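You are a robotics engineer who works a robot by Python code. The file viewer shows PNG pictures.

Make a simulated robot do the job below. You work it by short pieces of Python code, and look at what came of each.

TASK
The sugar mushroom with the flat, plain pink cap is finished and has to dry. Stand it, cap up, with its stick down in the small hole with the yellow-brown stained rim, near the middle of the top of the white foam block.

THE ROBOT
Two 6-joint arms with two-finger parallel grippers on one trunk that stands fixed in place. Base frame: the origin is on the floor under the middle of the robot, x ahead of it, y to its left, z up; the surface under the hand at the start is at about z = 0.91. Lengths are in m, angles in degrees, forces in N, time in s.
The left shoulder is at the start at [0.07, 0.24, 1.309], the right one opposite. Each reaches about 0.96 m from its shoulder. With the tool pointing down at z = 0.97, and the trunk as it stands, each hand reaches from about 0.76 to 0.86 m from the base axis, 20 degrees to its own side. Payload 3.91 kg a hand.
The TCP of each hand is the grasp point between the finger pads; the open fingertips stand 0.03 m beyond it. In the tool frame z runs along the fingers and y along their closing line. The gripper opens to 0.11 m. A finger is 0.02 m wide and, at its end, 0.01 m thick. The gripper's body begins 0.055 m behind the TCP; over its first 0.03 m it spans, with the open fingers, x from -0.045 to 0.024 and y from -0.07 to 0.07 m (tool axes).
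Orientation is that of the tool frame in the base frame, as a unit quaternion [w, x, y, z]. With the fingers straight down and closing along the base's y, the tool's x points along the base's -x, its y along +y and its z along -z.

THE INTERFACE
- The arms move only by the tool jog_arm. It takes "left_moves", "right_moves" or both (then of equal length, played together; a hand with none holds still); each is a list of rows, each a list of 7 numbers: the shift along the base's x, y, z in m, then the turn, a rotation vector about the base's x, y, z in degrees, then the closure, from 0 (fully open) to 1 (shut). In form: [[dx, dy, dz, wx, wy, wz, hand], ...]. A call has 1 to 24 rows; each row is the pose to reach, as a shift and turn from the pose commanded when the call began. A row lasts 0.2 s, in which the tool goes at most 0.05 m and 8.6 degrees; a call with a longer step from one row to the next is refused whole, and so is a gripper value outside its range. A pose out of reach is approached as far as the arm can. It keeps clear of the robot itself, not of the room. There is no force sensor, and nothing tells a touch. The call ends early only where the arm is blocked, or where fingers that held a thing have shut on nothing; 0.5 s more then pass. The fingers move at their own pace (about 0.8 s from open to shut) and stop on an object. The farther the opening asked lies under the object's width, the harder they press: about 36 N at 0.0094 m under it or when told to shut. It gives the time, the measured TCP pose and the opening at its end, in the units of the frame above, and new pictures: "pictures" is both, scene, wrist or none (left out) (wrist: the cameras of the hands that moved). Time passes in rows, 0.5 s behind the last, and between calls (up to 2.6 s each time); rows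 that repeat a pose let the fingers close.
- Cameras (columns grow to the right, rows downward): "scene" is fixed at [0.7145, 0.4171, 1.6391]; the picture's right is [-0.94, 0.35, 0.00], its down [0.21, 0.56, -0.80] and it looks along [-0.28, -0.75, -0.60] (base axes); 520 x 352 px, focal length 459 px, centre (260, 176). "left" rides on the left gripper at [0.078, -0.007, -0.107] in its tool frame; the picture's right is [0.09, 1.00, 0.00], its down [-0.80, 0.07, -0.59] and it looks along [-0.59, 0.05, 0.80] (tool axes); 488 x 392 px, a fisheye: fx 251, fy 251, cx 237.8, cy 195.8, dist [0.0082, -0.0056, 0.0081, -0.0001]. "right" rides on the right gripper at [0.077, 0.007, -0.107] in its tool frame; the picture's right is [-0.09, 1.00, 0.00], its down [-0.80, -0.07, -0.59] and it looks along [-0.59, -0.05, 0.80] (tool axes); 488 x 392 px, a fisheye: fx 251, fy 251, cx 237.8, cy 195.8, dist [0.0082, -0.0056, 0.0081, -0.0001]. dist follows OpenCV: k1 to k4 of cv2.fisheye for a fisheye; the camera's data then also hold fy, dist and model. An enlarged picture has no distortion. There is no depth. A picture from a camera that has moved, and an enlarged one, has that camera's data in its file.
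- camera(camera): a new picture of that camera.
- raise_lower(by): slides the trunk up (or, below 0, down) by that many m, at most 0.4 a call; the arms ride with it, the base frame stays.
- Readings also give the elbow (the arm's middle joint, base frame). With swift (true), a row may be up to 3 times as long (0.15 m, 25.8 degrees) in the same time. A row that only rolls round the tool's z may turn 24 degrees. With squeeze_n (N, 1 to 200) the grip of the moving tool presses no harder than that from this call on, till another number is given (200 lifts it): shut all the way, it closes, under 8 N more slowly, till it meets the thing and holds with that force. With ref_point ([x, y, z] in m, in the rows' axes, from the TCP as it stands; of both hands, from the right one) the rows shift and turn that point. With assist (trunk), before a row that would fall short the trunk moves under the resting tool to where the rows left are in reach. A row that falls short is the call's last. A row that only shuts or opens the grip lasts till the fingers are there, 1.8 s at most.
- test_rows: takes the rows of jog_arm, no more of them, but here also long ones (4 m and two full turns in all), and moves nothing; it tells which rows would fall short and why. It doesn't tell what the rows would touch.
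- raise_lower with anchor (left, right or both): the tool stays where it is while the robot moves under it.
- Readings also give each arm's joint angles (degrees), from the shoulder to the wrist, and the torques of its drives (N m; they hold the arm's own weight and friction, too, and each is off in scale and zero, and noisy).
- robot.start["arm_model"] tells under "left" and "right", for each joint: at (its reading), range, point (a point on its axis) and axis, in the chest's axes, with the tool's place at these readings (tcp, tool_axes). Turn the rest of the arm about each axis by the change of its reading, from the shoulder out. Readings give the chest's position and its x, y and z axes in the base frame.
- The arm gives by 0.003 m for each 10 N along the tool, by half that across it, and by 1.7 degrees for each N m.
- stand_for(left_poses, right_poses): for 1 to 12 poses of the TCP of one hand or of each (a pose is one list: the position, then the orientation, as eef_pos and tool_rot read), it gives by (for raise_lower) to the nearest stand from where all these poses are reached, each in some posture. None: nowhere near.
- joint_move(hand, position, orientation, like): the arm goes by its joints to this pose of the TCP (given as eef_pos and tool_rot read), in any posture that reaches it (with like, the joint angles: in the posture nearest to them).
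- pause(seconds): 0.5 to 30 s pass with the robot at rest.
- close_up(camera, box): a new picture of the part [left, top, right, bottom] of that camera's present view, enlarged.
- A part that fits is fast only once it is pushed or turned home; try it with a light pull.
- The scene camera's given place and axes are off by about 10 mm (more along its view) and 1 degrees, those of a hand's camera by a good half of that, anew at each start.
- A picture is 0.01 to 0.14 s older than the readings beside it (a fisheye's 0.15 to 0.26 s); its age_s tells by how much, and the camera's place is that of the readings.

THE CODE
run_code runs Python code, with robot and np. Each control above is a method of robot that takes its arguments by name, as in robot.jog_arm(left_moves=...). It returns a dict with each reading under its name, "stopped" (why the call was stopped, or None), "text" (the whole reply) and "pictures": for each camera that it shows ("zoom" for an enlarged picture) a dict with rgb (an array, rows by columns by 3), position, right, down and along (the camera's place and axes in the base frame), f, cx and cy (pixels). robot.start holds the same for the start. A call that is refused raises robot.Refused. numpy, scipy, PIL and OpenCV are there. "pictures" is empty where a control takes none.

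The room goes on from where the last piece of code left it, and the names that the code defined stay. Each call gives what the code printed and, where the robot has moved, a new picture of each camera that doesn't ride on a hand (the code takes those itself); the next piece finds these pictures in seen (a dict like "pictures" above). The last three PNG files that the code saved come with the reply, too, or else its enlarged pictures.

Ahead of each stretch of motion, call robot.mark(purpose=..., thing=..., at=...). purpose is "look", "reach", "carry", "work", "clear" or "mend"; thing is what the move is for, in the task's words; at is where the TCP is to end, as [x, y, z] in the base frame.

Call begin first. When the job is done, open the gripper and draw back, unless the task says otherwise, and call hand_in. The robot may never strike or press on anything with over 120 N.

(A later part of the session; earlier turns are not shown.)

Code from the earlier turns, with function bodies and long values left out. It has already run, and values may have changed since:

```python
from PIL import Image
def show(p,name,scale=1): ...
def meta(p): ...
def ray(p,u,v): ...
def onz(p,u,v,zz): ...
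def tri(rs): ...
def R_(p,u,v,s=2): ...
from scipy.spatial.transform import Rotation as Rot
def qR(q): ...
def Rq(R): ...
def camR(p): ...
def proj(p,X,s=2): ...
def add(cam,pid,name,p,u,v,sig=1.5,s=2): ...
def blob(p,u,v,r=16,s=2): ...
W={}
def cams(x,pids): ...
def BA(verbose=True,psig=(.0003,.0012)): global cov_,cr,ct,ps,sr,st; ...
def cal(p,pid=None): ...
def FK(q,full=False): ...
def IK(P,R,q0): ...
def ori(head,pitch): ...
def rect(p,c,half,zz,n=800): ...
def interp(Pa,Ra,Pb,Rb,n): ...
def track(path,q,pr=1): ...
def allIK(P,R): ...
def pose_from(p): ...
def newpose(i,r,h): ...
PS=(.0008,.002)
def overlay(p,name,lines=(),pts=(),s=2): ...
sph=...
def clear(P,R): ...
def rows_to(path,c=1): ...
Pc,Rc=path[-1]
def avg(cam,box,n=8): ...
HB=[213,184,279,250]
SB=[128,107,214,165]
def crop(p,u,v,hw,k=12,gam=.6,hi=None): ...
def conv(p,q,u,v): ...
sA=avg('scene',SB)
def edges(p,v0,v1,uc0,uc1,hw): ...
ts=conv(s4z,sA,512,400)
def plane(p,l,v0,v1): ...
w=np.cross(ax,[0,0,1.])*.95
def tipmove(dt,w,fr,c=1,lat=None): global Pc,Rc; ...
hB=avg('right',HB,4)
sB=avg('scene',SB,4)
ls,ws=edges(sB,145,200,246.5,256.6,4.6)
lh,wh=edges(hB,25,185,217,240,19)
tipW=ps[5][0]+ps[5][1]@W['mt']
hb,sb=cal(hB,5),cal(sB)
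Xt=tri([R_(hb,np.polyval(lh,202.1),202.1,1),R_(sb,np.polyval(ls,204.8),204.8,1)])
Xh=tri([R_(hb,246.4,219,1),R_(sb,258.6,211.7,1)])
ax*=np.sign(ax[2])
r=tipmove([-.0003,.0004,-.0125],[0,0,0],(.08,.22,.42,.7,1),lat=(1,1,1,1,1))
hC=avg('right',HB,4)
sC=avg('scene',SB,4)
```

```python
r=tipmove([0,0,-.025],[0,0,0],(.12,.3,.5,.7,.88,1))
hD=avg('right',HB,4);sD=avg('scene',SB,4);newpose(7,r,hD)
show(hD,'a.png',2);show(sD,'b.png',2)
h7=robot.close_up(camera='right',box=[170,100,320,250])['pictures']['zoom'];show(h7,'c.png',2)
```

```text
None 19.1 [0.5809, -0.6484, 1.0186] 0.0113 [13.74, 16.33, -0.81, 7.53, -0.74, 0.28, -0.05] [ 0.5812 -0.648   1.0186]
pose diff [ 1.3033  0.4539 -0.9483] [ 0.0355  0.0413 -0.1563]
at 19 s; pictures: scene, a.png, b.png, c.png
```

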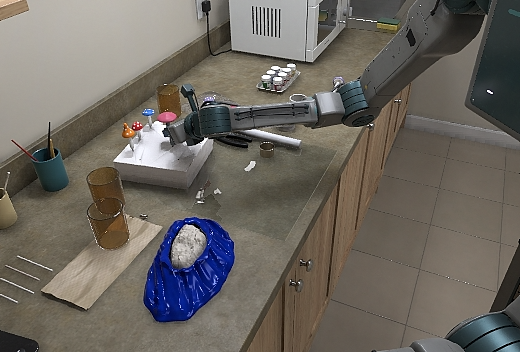

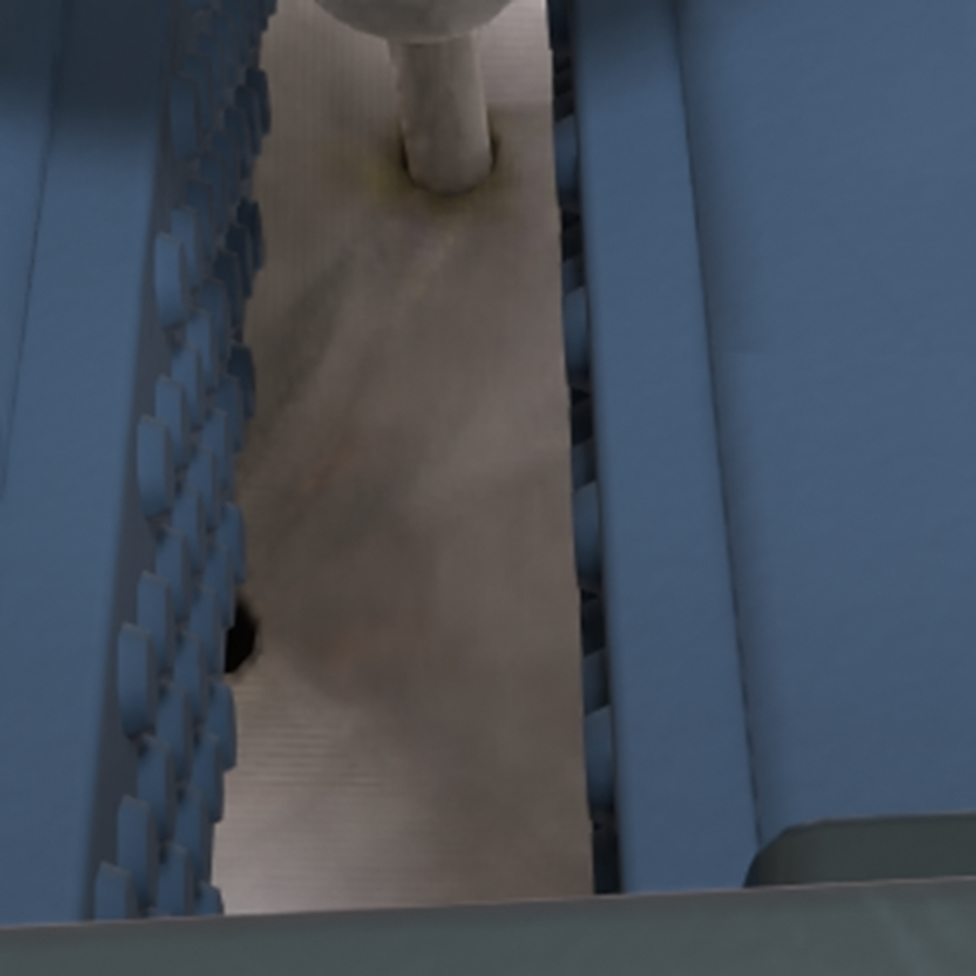

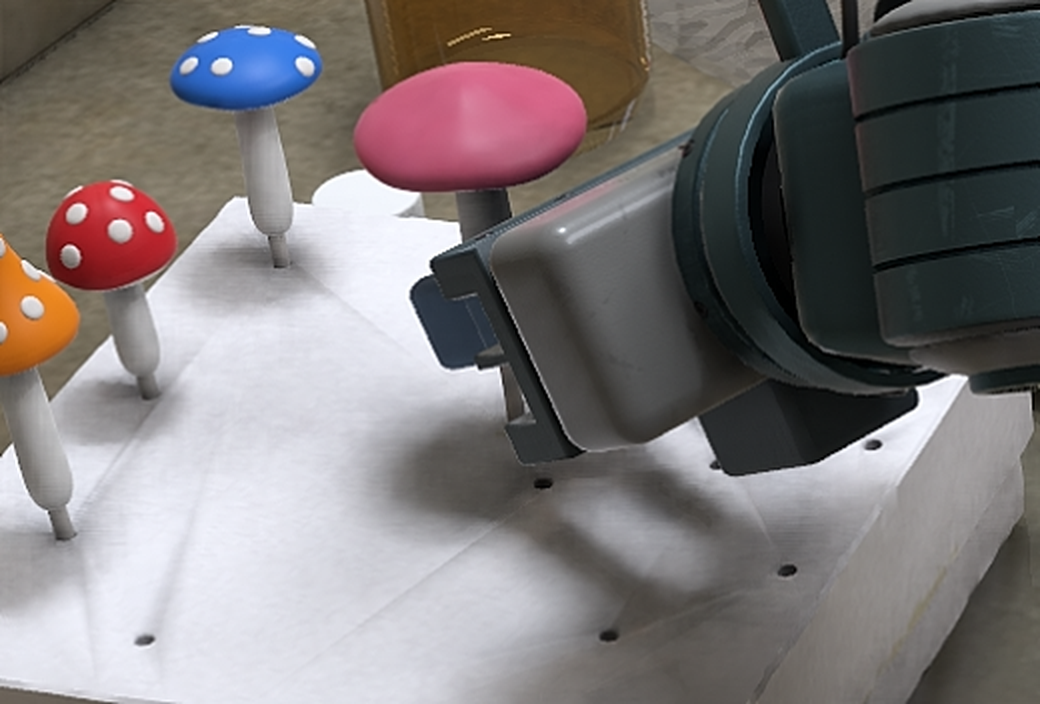

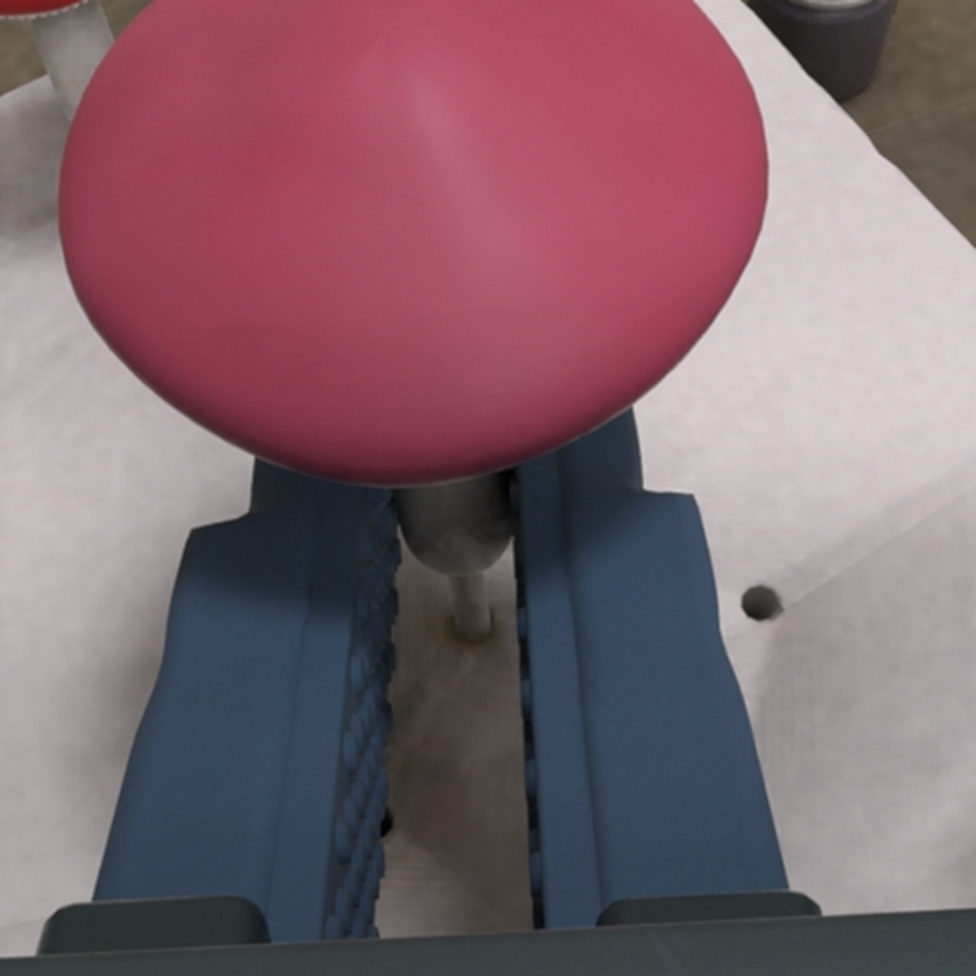

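```python
f7=robot.camera(camera='right')['pictures']['right'];show(f7,'a.png',2)
BA(False,PS);print(clear(*ps[7]),clear(ps[7][0]-[0,0,.012],ps[7][1]))
h7b=cal(robot.close_up(camera='right',box=[330,130,460,260])['pictures']['zoom'],7);overlay(h7b,'b.png',pts=[sph[0][0],sph[1][0]])
for nm,p in(('A',sA),('C',sC),('D',sD)): print(nm,[np.round(blob(p,*uv),1) for uv in((789,569),(610,635),(146,639))])
```

```text
(np.float64(0.0169), np.float64(0.9934)) (np.float64(0.0148), np.float64(0.9814))
A [array([787.4, 569.5]), array([609.7, 634.5]), array([144.8, 639.1])]
C [array([790.1, 569.9]), array([612.4, 633.6]), array([147.5, 639.4])]
D [array([787.7, 570.5]), array([610.8, 634.3]), array([145.3, 640.2])]
at 19 s; pictures: a.png, b.png
```

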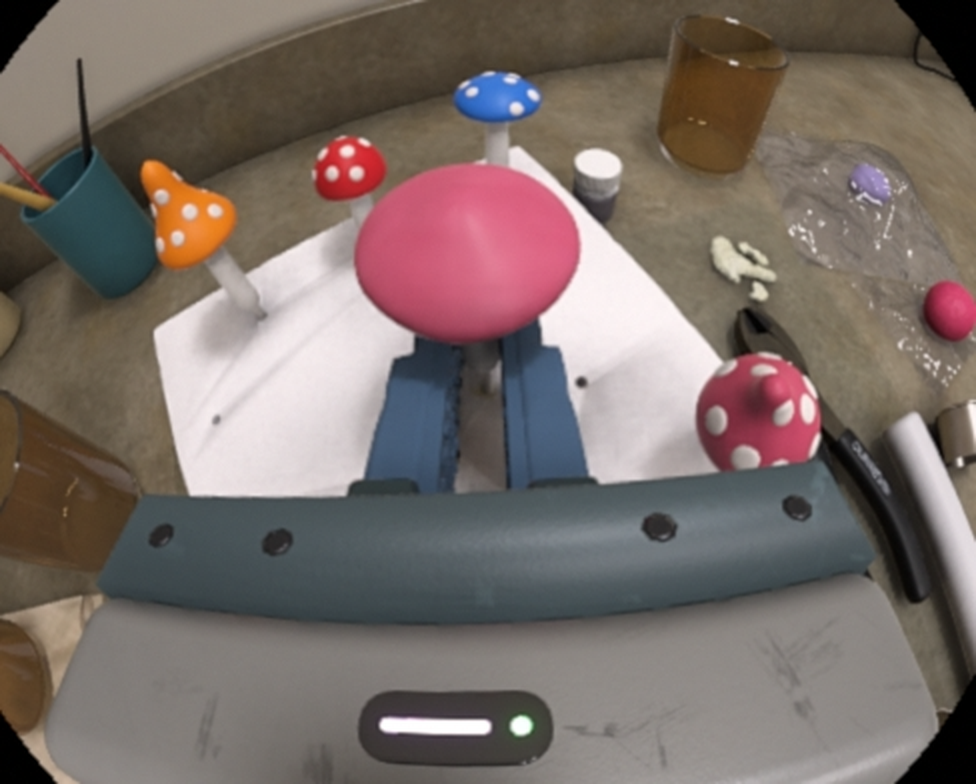

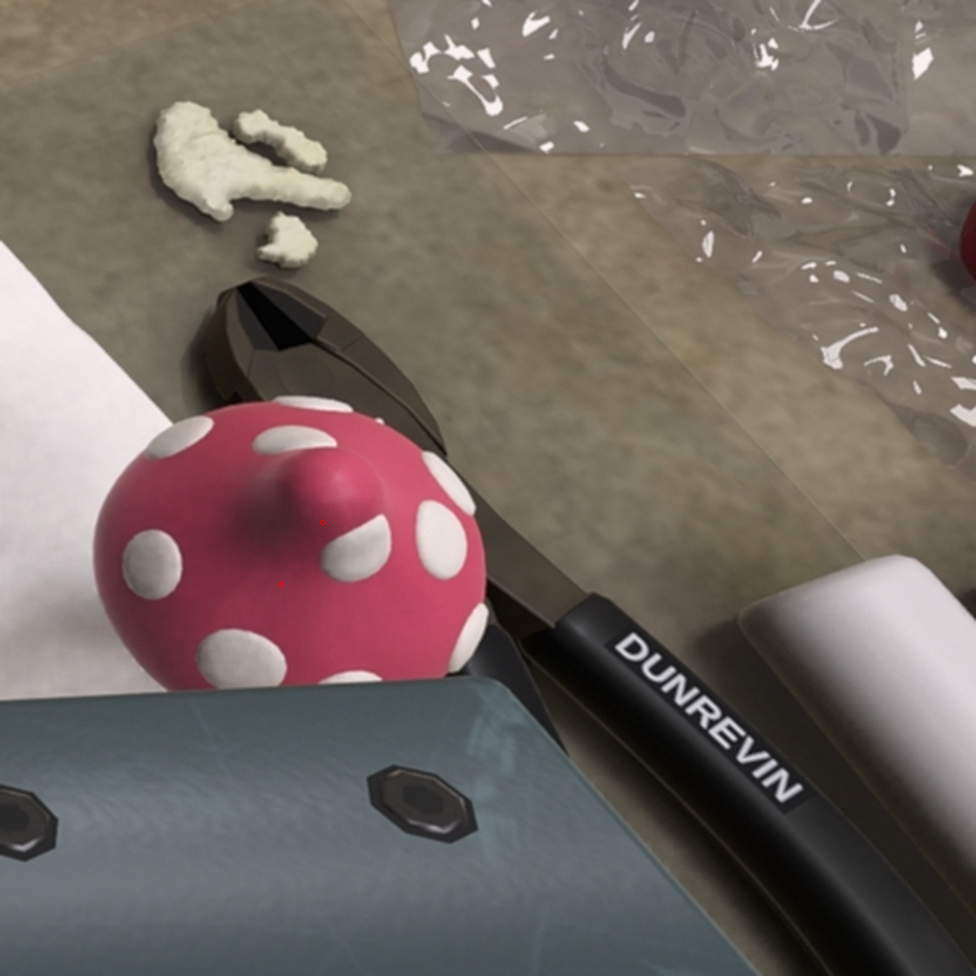

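```python
r=tipmove([0,0,-.012],[0,0,0],(.25,.55,.82,1))
hE=avg('right',HB,4);sE=avg('scene',SB,4);newpose(8,r,hE)
show(hE,'a.png',2);show(sE,'b.png',2)
h8=robot.close_up(camera='right',box=[170,100,320,250])['pictures']['zoom'];show(h8,'c.png',2)
```

```text
None 20.2 [0.5814, -0.6473, 1.0124] 0.0113 [9.91, 9.73, -0.8, 4.98, 1.08, 0.03, 0.0] [ 0.5812 -0.648   1.0066]
pose diff [ 1.4721 -0.6405 -0.4205] [-0.1036  0.0366 -0.2346]
at 20 s; pictures: scene, a.png, b.png, c.png
```

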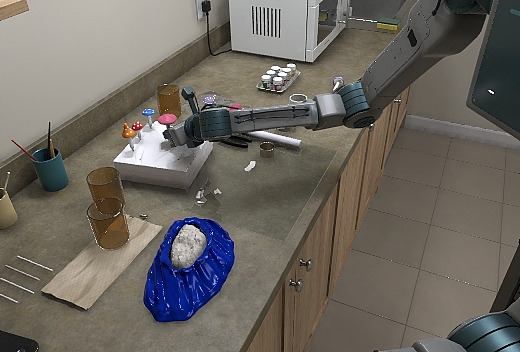

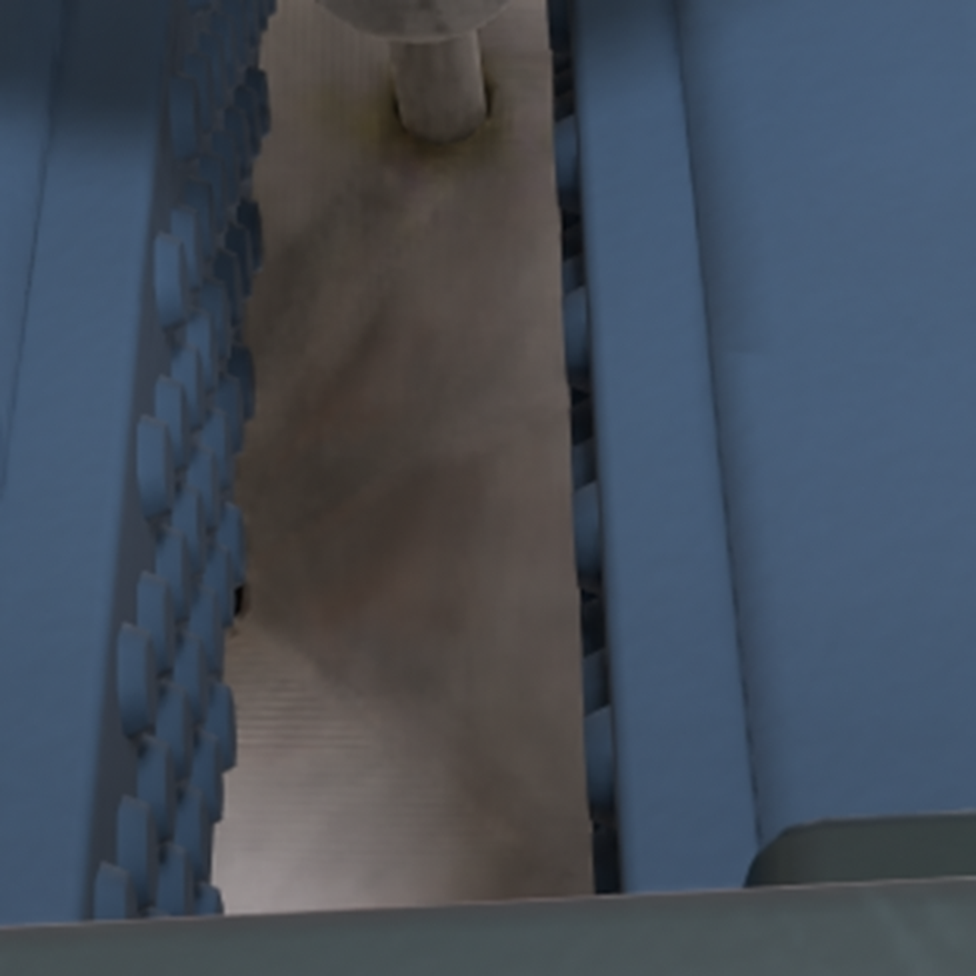

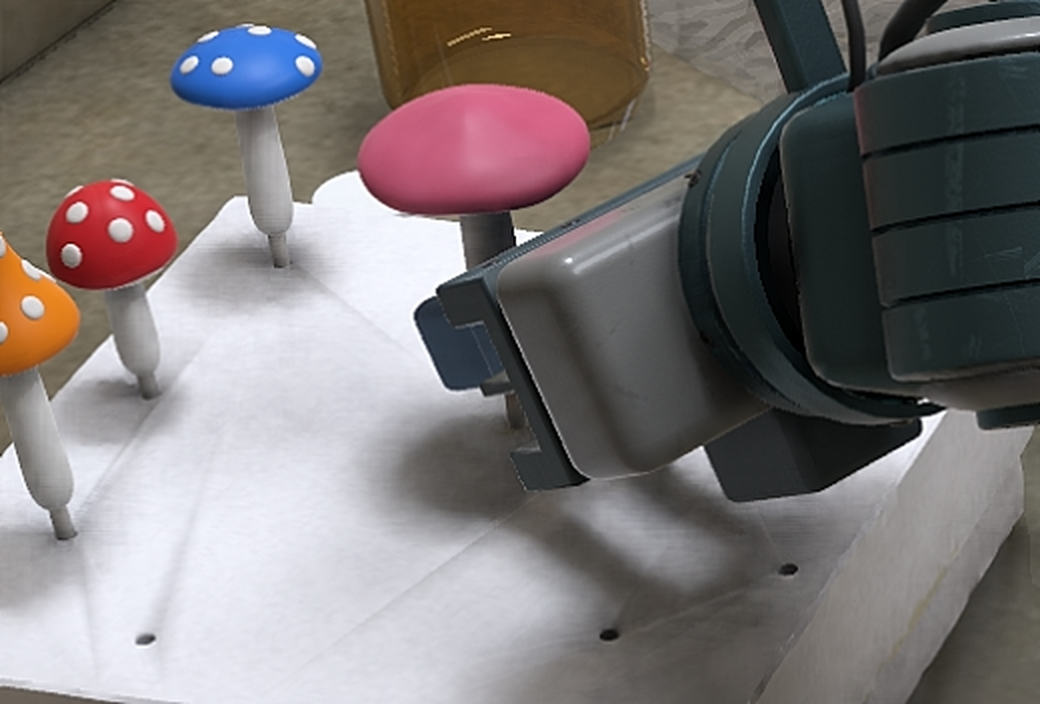

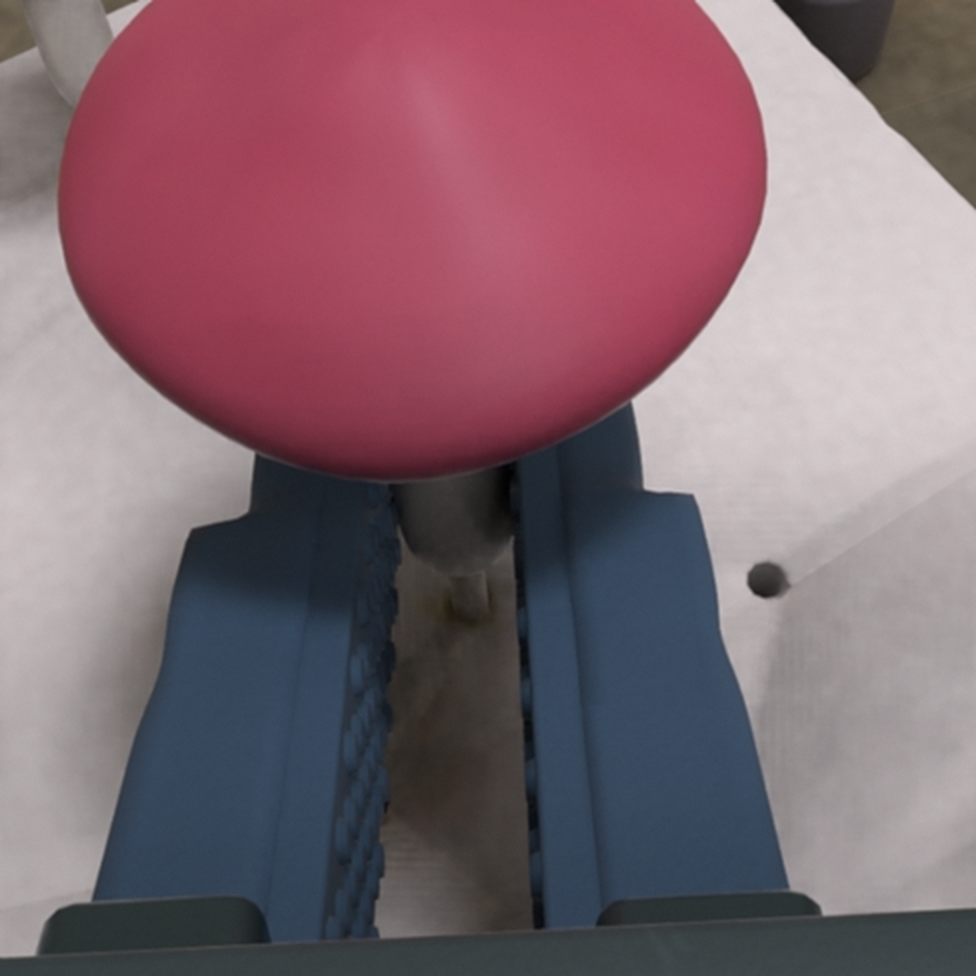

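```python
back=-Rc[:,2].copy();back[2]=0;back/=np.linalg.norm(back);up=np.array([0,0,1.])
P1_=Pc+up*.0045
pl=[(P1_,1),(P1_,.72),(P1_+back*.010+up*.003,.72),(P1_+back*.030+up*.011,.72),(P1_+back*.055+up*.025,.72),(P1_+back*.08+up*.045,.6),(P1_+back*.10+up*.068,.3),(P1_+back*.112+up*.086,0),(P1_+back*.116+up*.094,0)]
rows=[[*map(float,P-Pc),0,0,0,c] for P,c in pl]
t=robot.test_rows(right_moves=rows);print(t['text'])
q=track([(P,Rc) for P,c in pl],np.array(r['right_joint angles']),3)
if 'every row' in t['text']:
    robot.mark(purpose='clear',thing='sugar mushroom with the flat, plain pink cap',at=[float(v) for v in pl[-1][0]])
    r=robot.jog_arm(right_moves=rows[:2]);print(r['stopped'],r['right_eef_pos'],r['right_finger_gap']);Pc=P1_
    if r['right_finger_gap']>.025:
        r=robot.jog_arm(right_moves=[[*map(float,P-Pc),0,0,0,c] for P,c in pl[2:]]);Pc=pl[-1][0];print(r['stopped'],r['right_eef_pos'],r['right_finger_gap'])
    sF=cal(robot.close_up(camera='scene',box=[112,100,212,168])['pictures']['zoom']);overlay(sF,'a.png',[(W['T'],W['T']+[0,0,.08])])
    show(robot.camera(camera='right')['pictures']['right'],'b.png',2)
```

```text
every row is in reach
[   8.   33.    0.   85.  -24.  -66. -109.] 0.0 elbow [ 0.138 -0.465  1.092] wrist [ 0.497 -0.491  1.103]
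[   4.   32.    0.  101.  -25.  -77. -112.] 0.0 elbow [ 0.111 -0.455  1.082] wrist [ 0.465 -0.429  1.145]
[   3.   32.    0.  111.  -24.  -86. -116.] 0.0 elbow [ 0.11  -0.454  1.081] wrist [ 0.448 -0.397  1.194]
None [0.5811, -0.6478, 1.012] 0.0303
None [0.5275, -0.5451, 1.1051] 0.1099
at 23 s; pictures: scene, a.png, b.png
```

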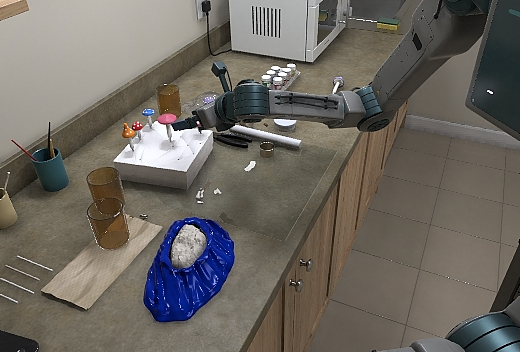

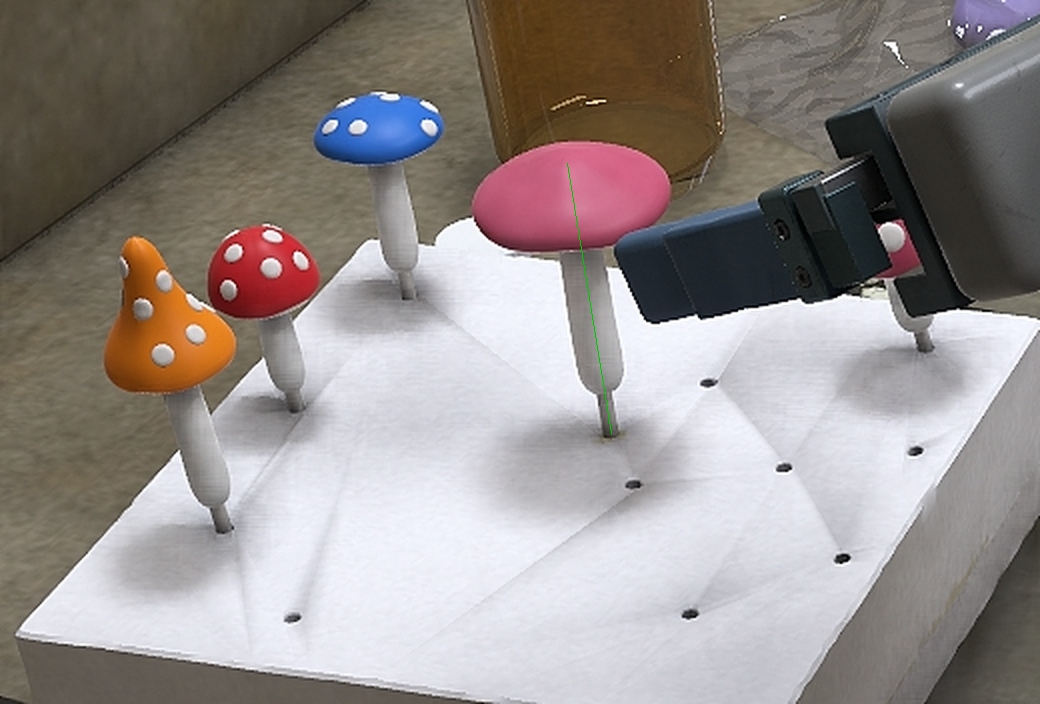

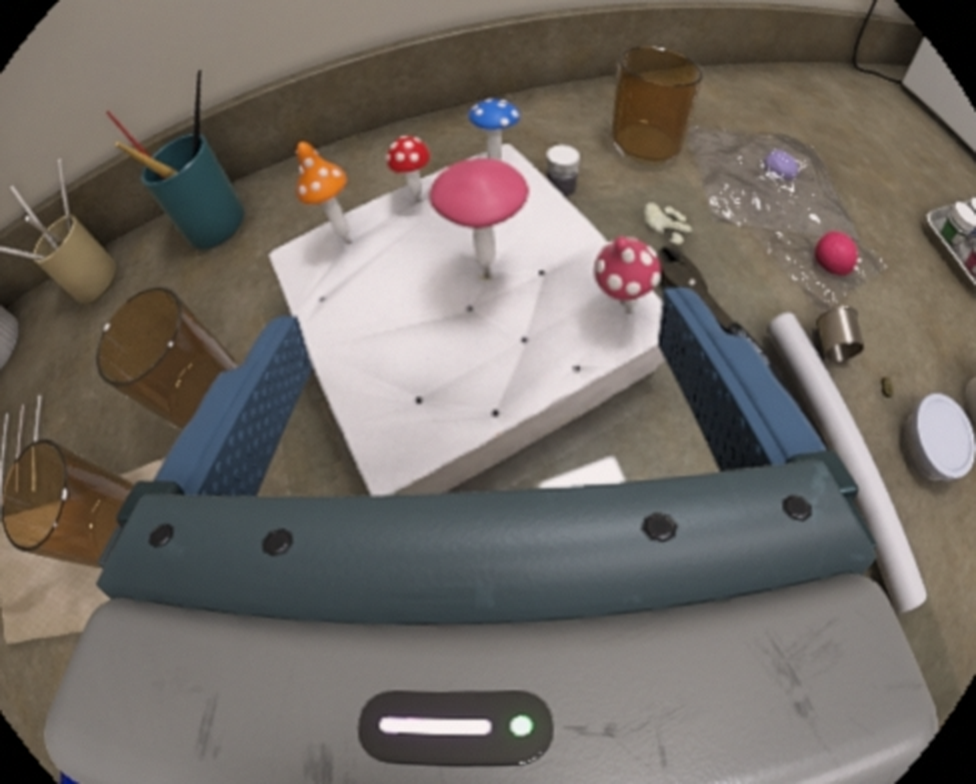

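```python
hF=robot.close_up(camera='right',box=[198,72,288,162])['pictures']['zoom'];newpose(9,r,hF);BA(False,PS)
overlay(cal(hF,9),'a.png',[(W['T']+[0,0,.015],W['T']+[0,0,.075])])
```

```text
pose diff [ 0.4208  0.3136 -1.0626] [-0.0441  0.0016 -0.2111]
at 23 s; pictures: a.png
```

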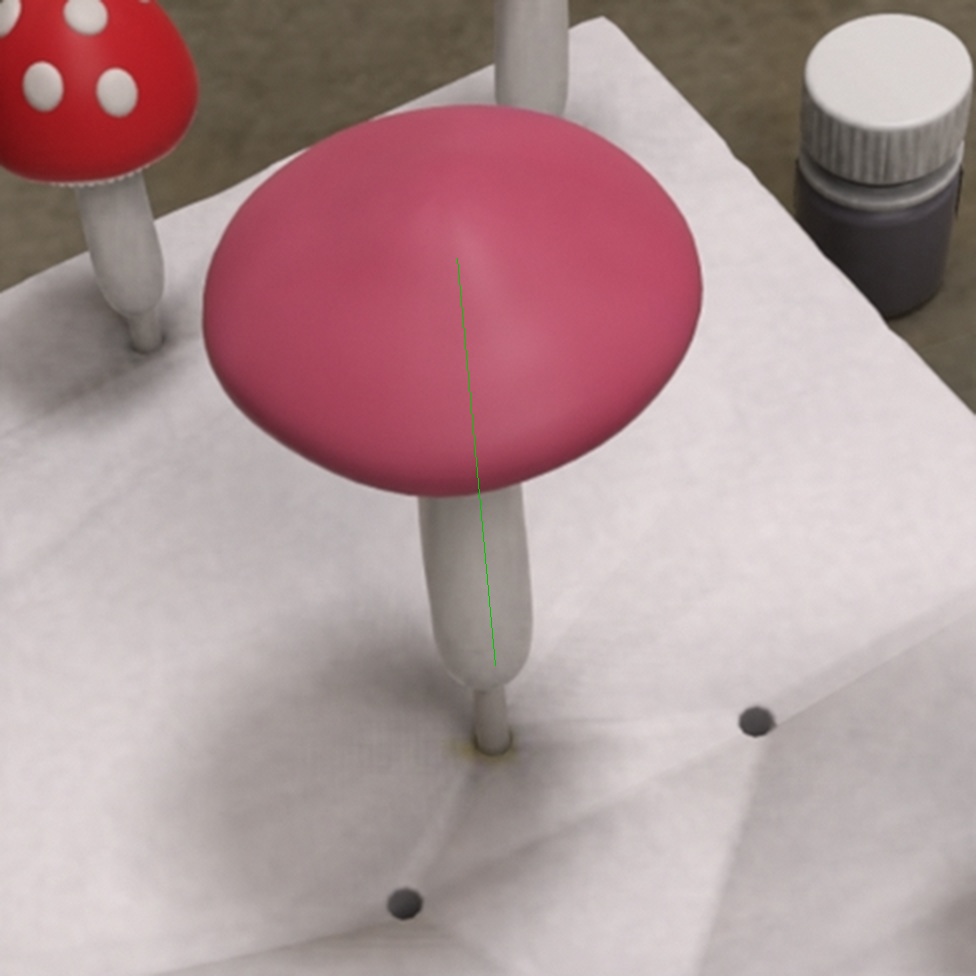

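Request:
hand_in()

```text
Handed in.
```

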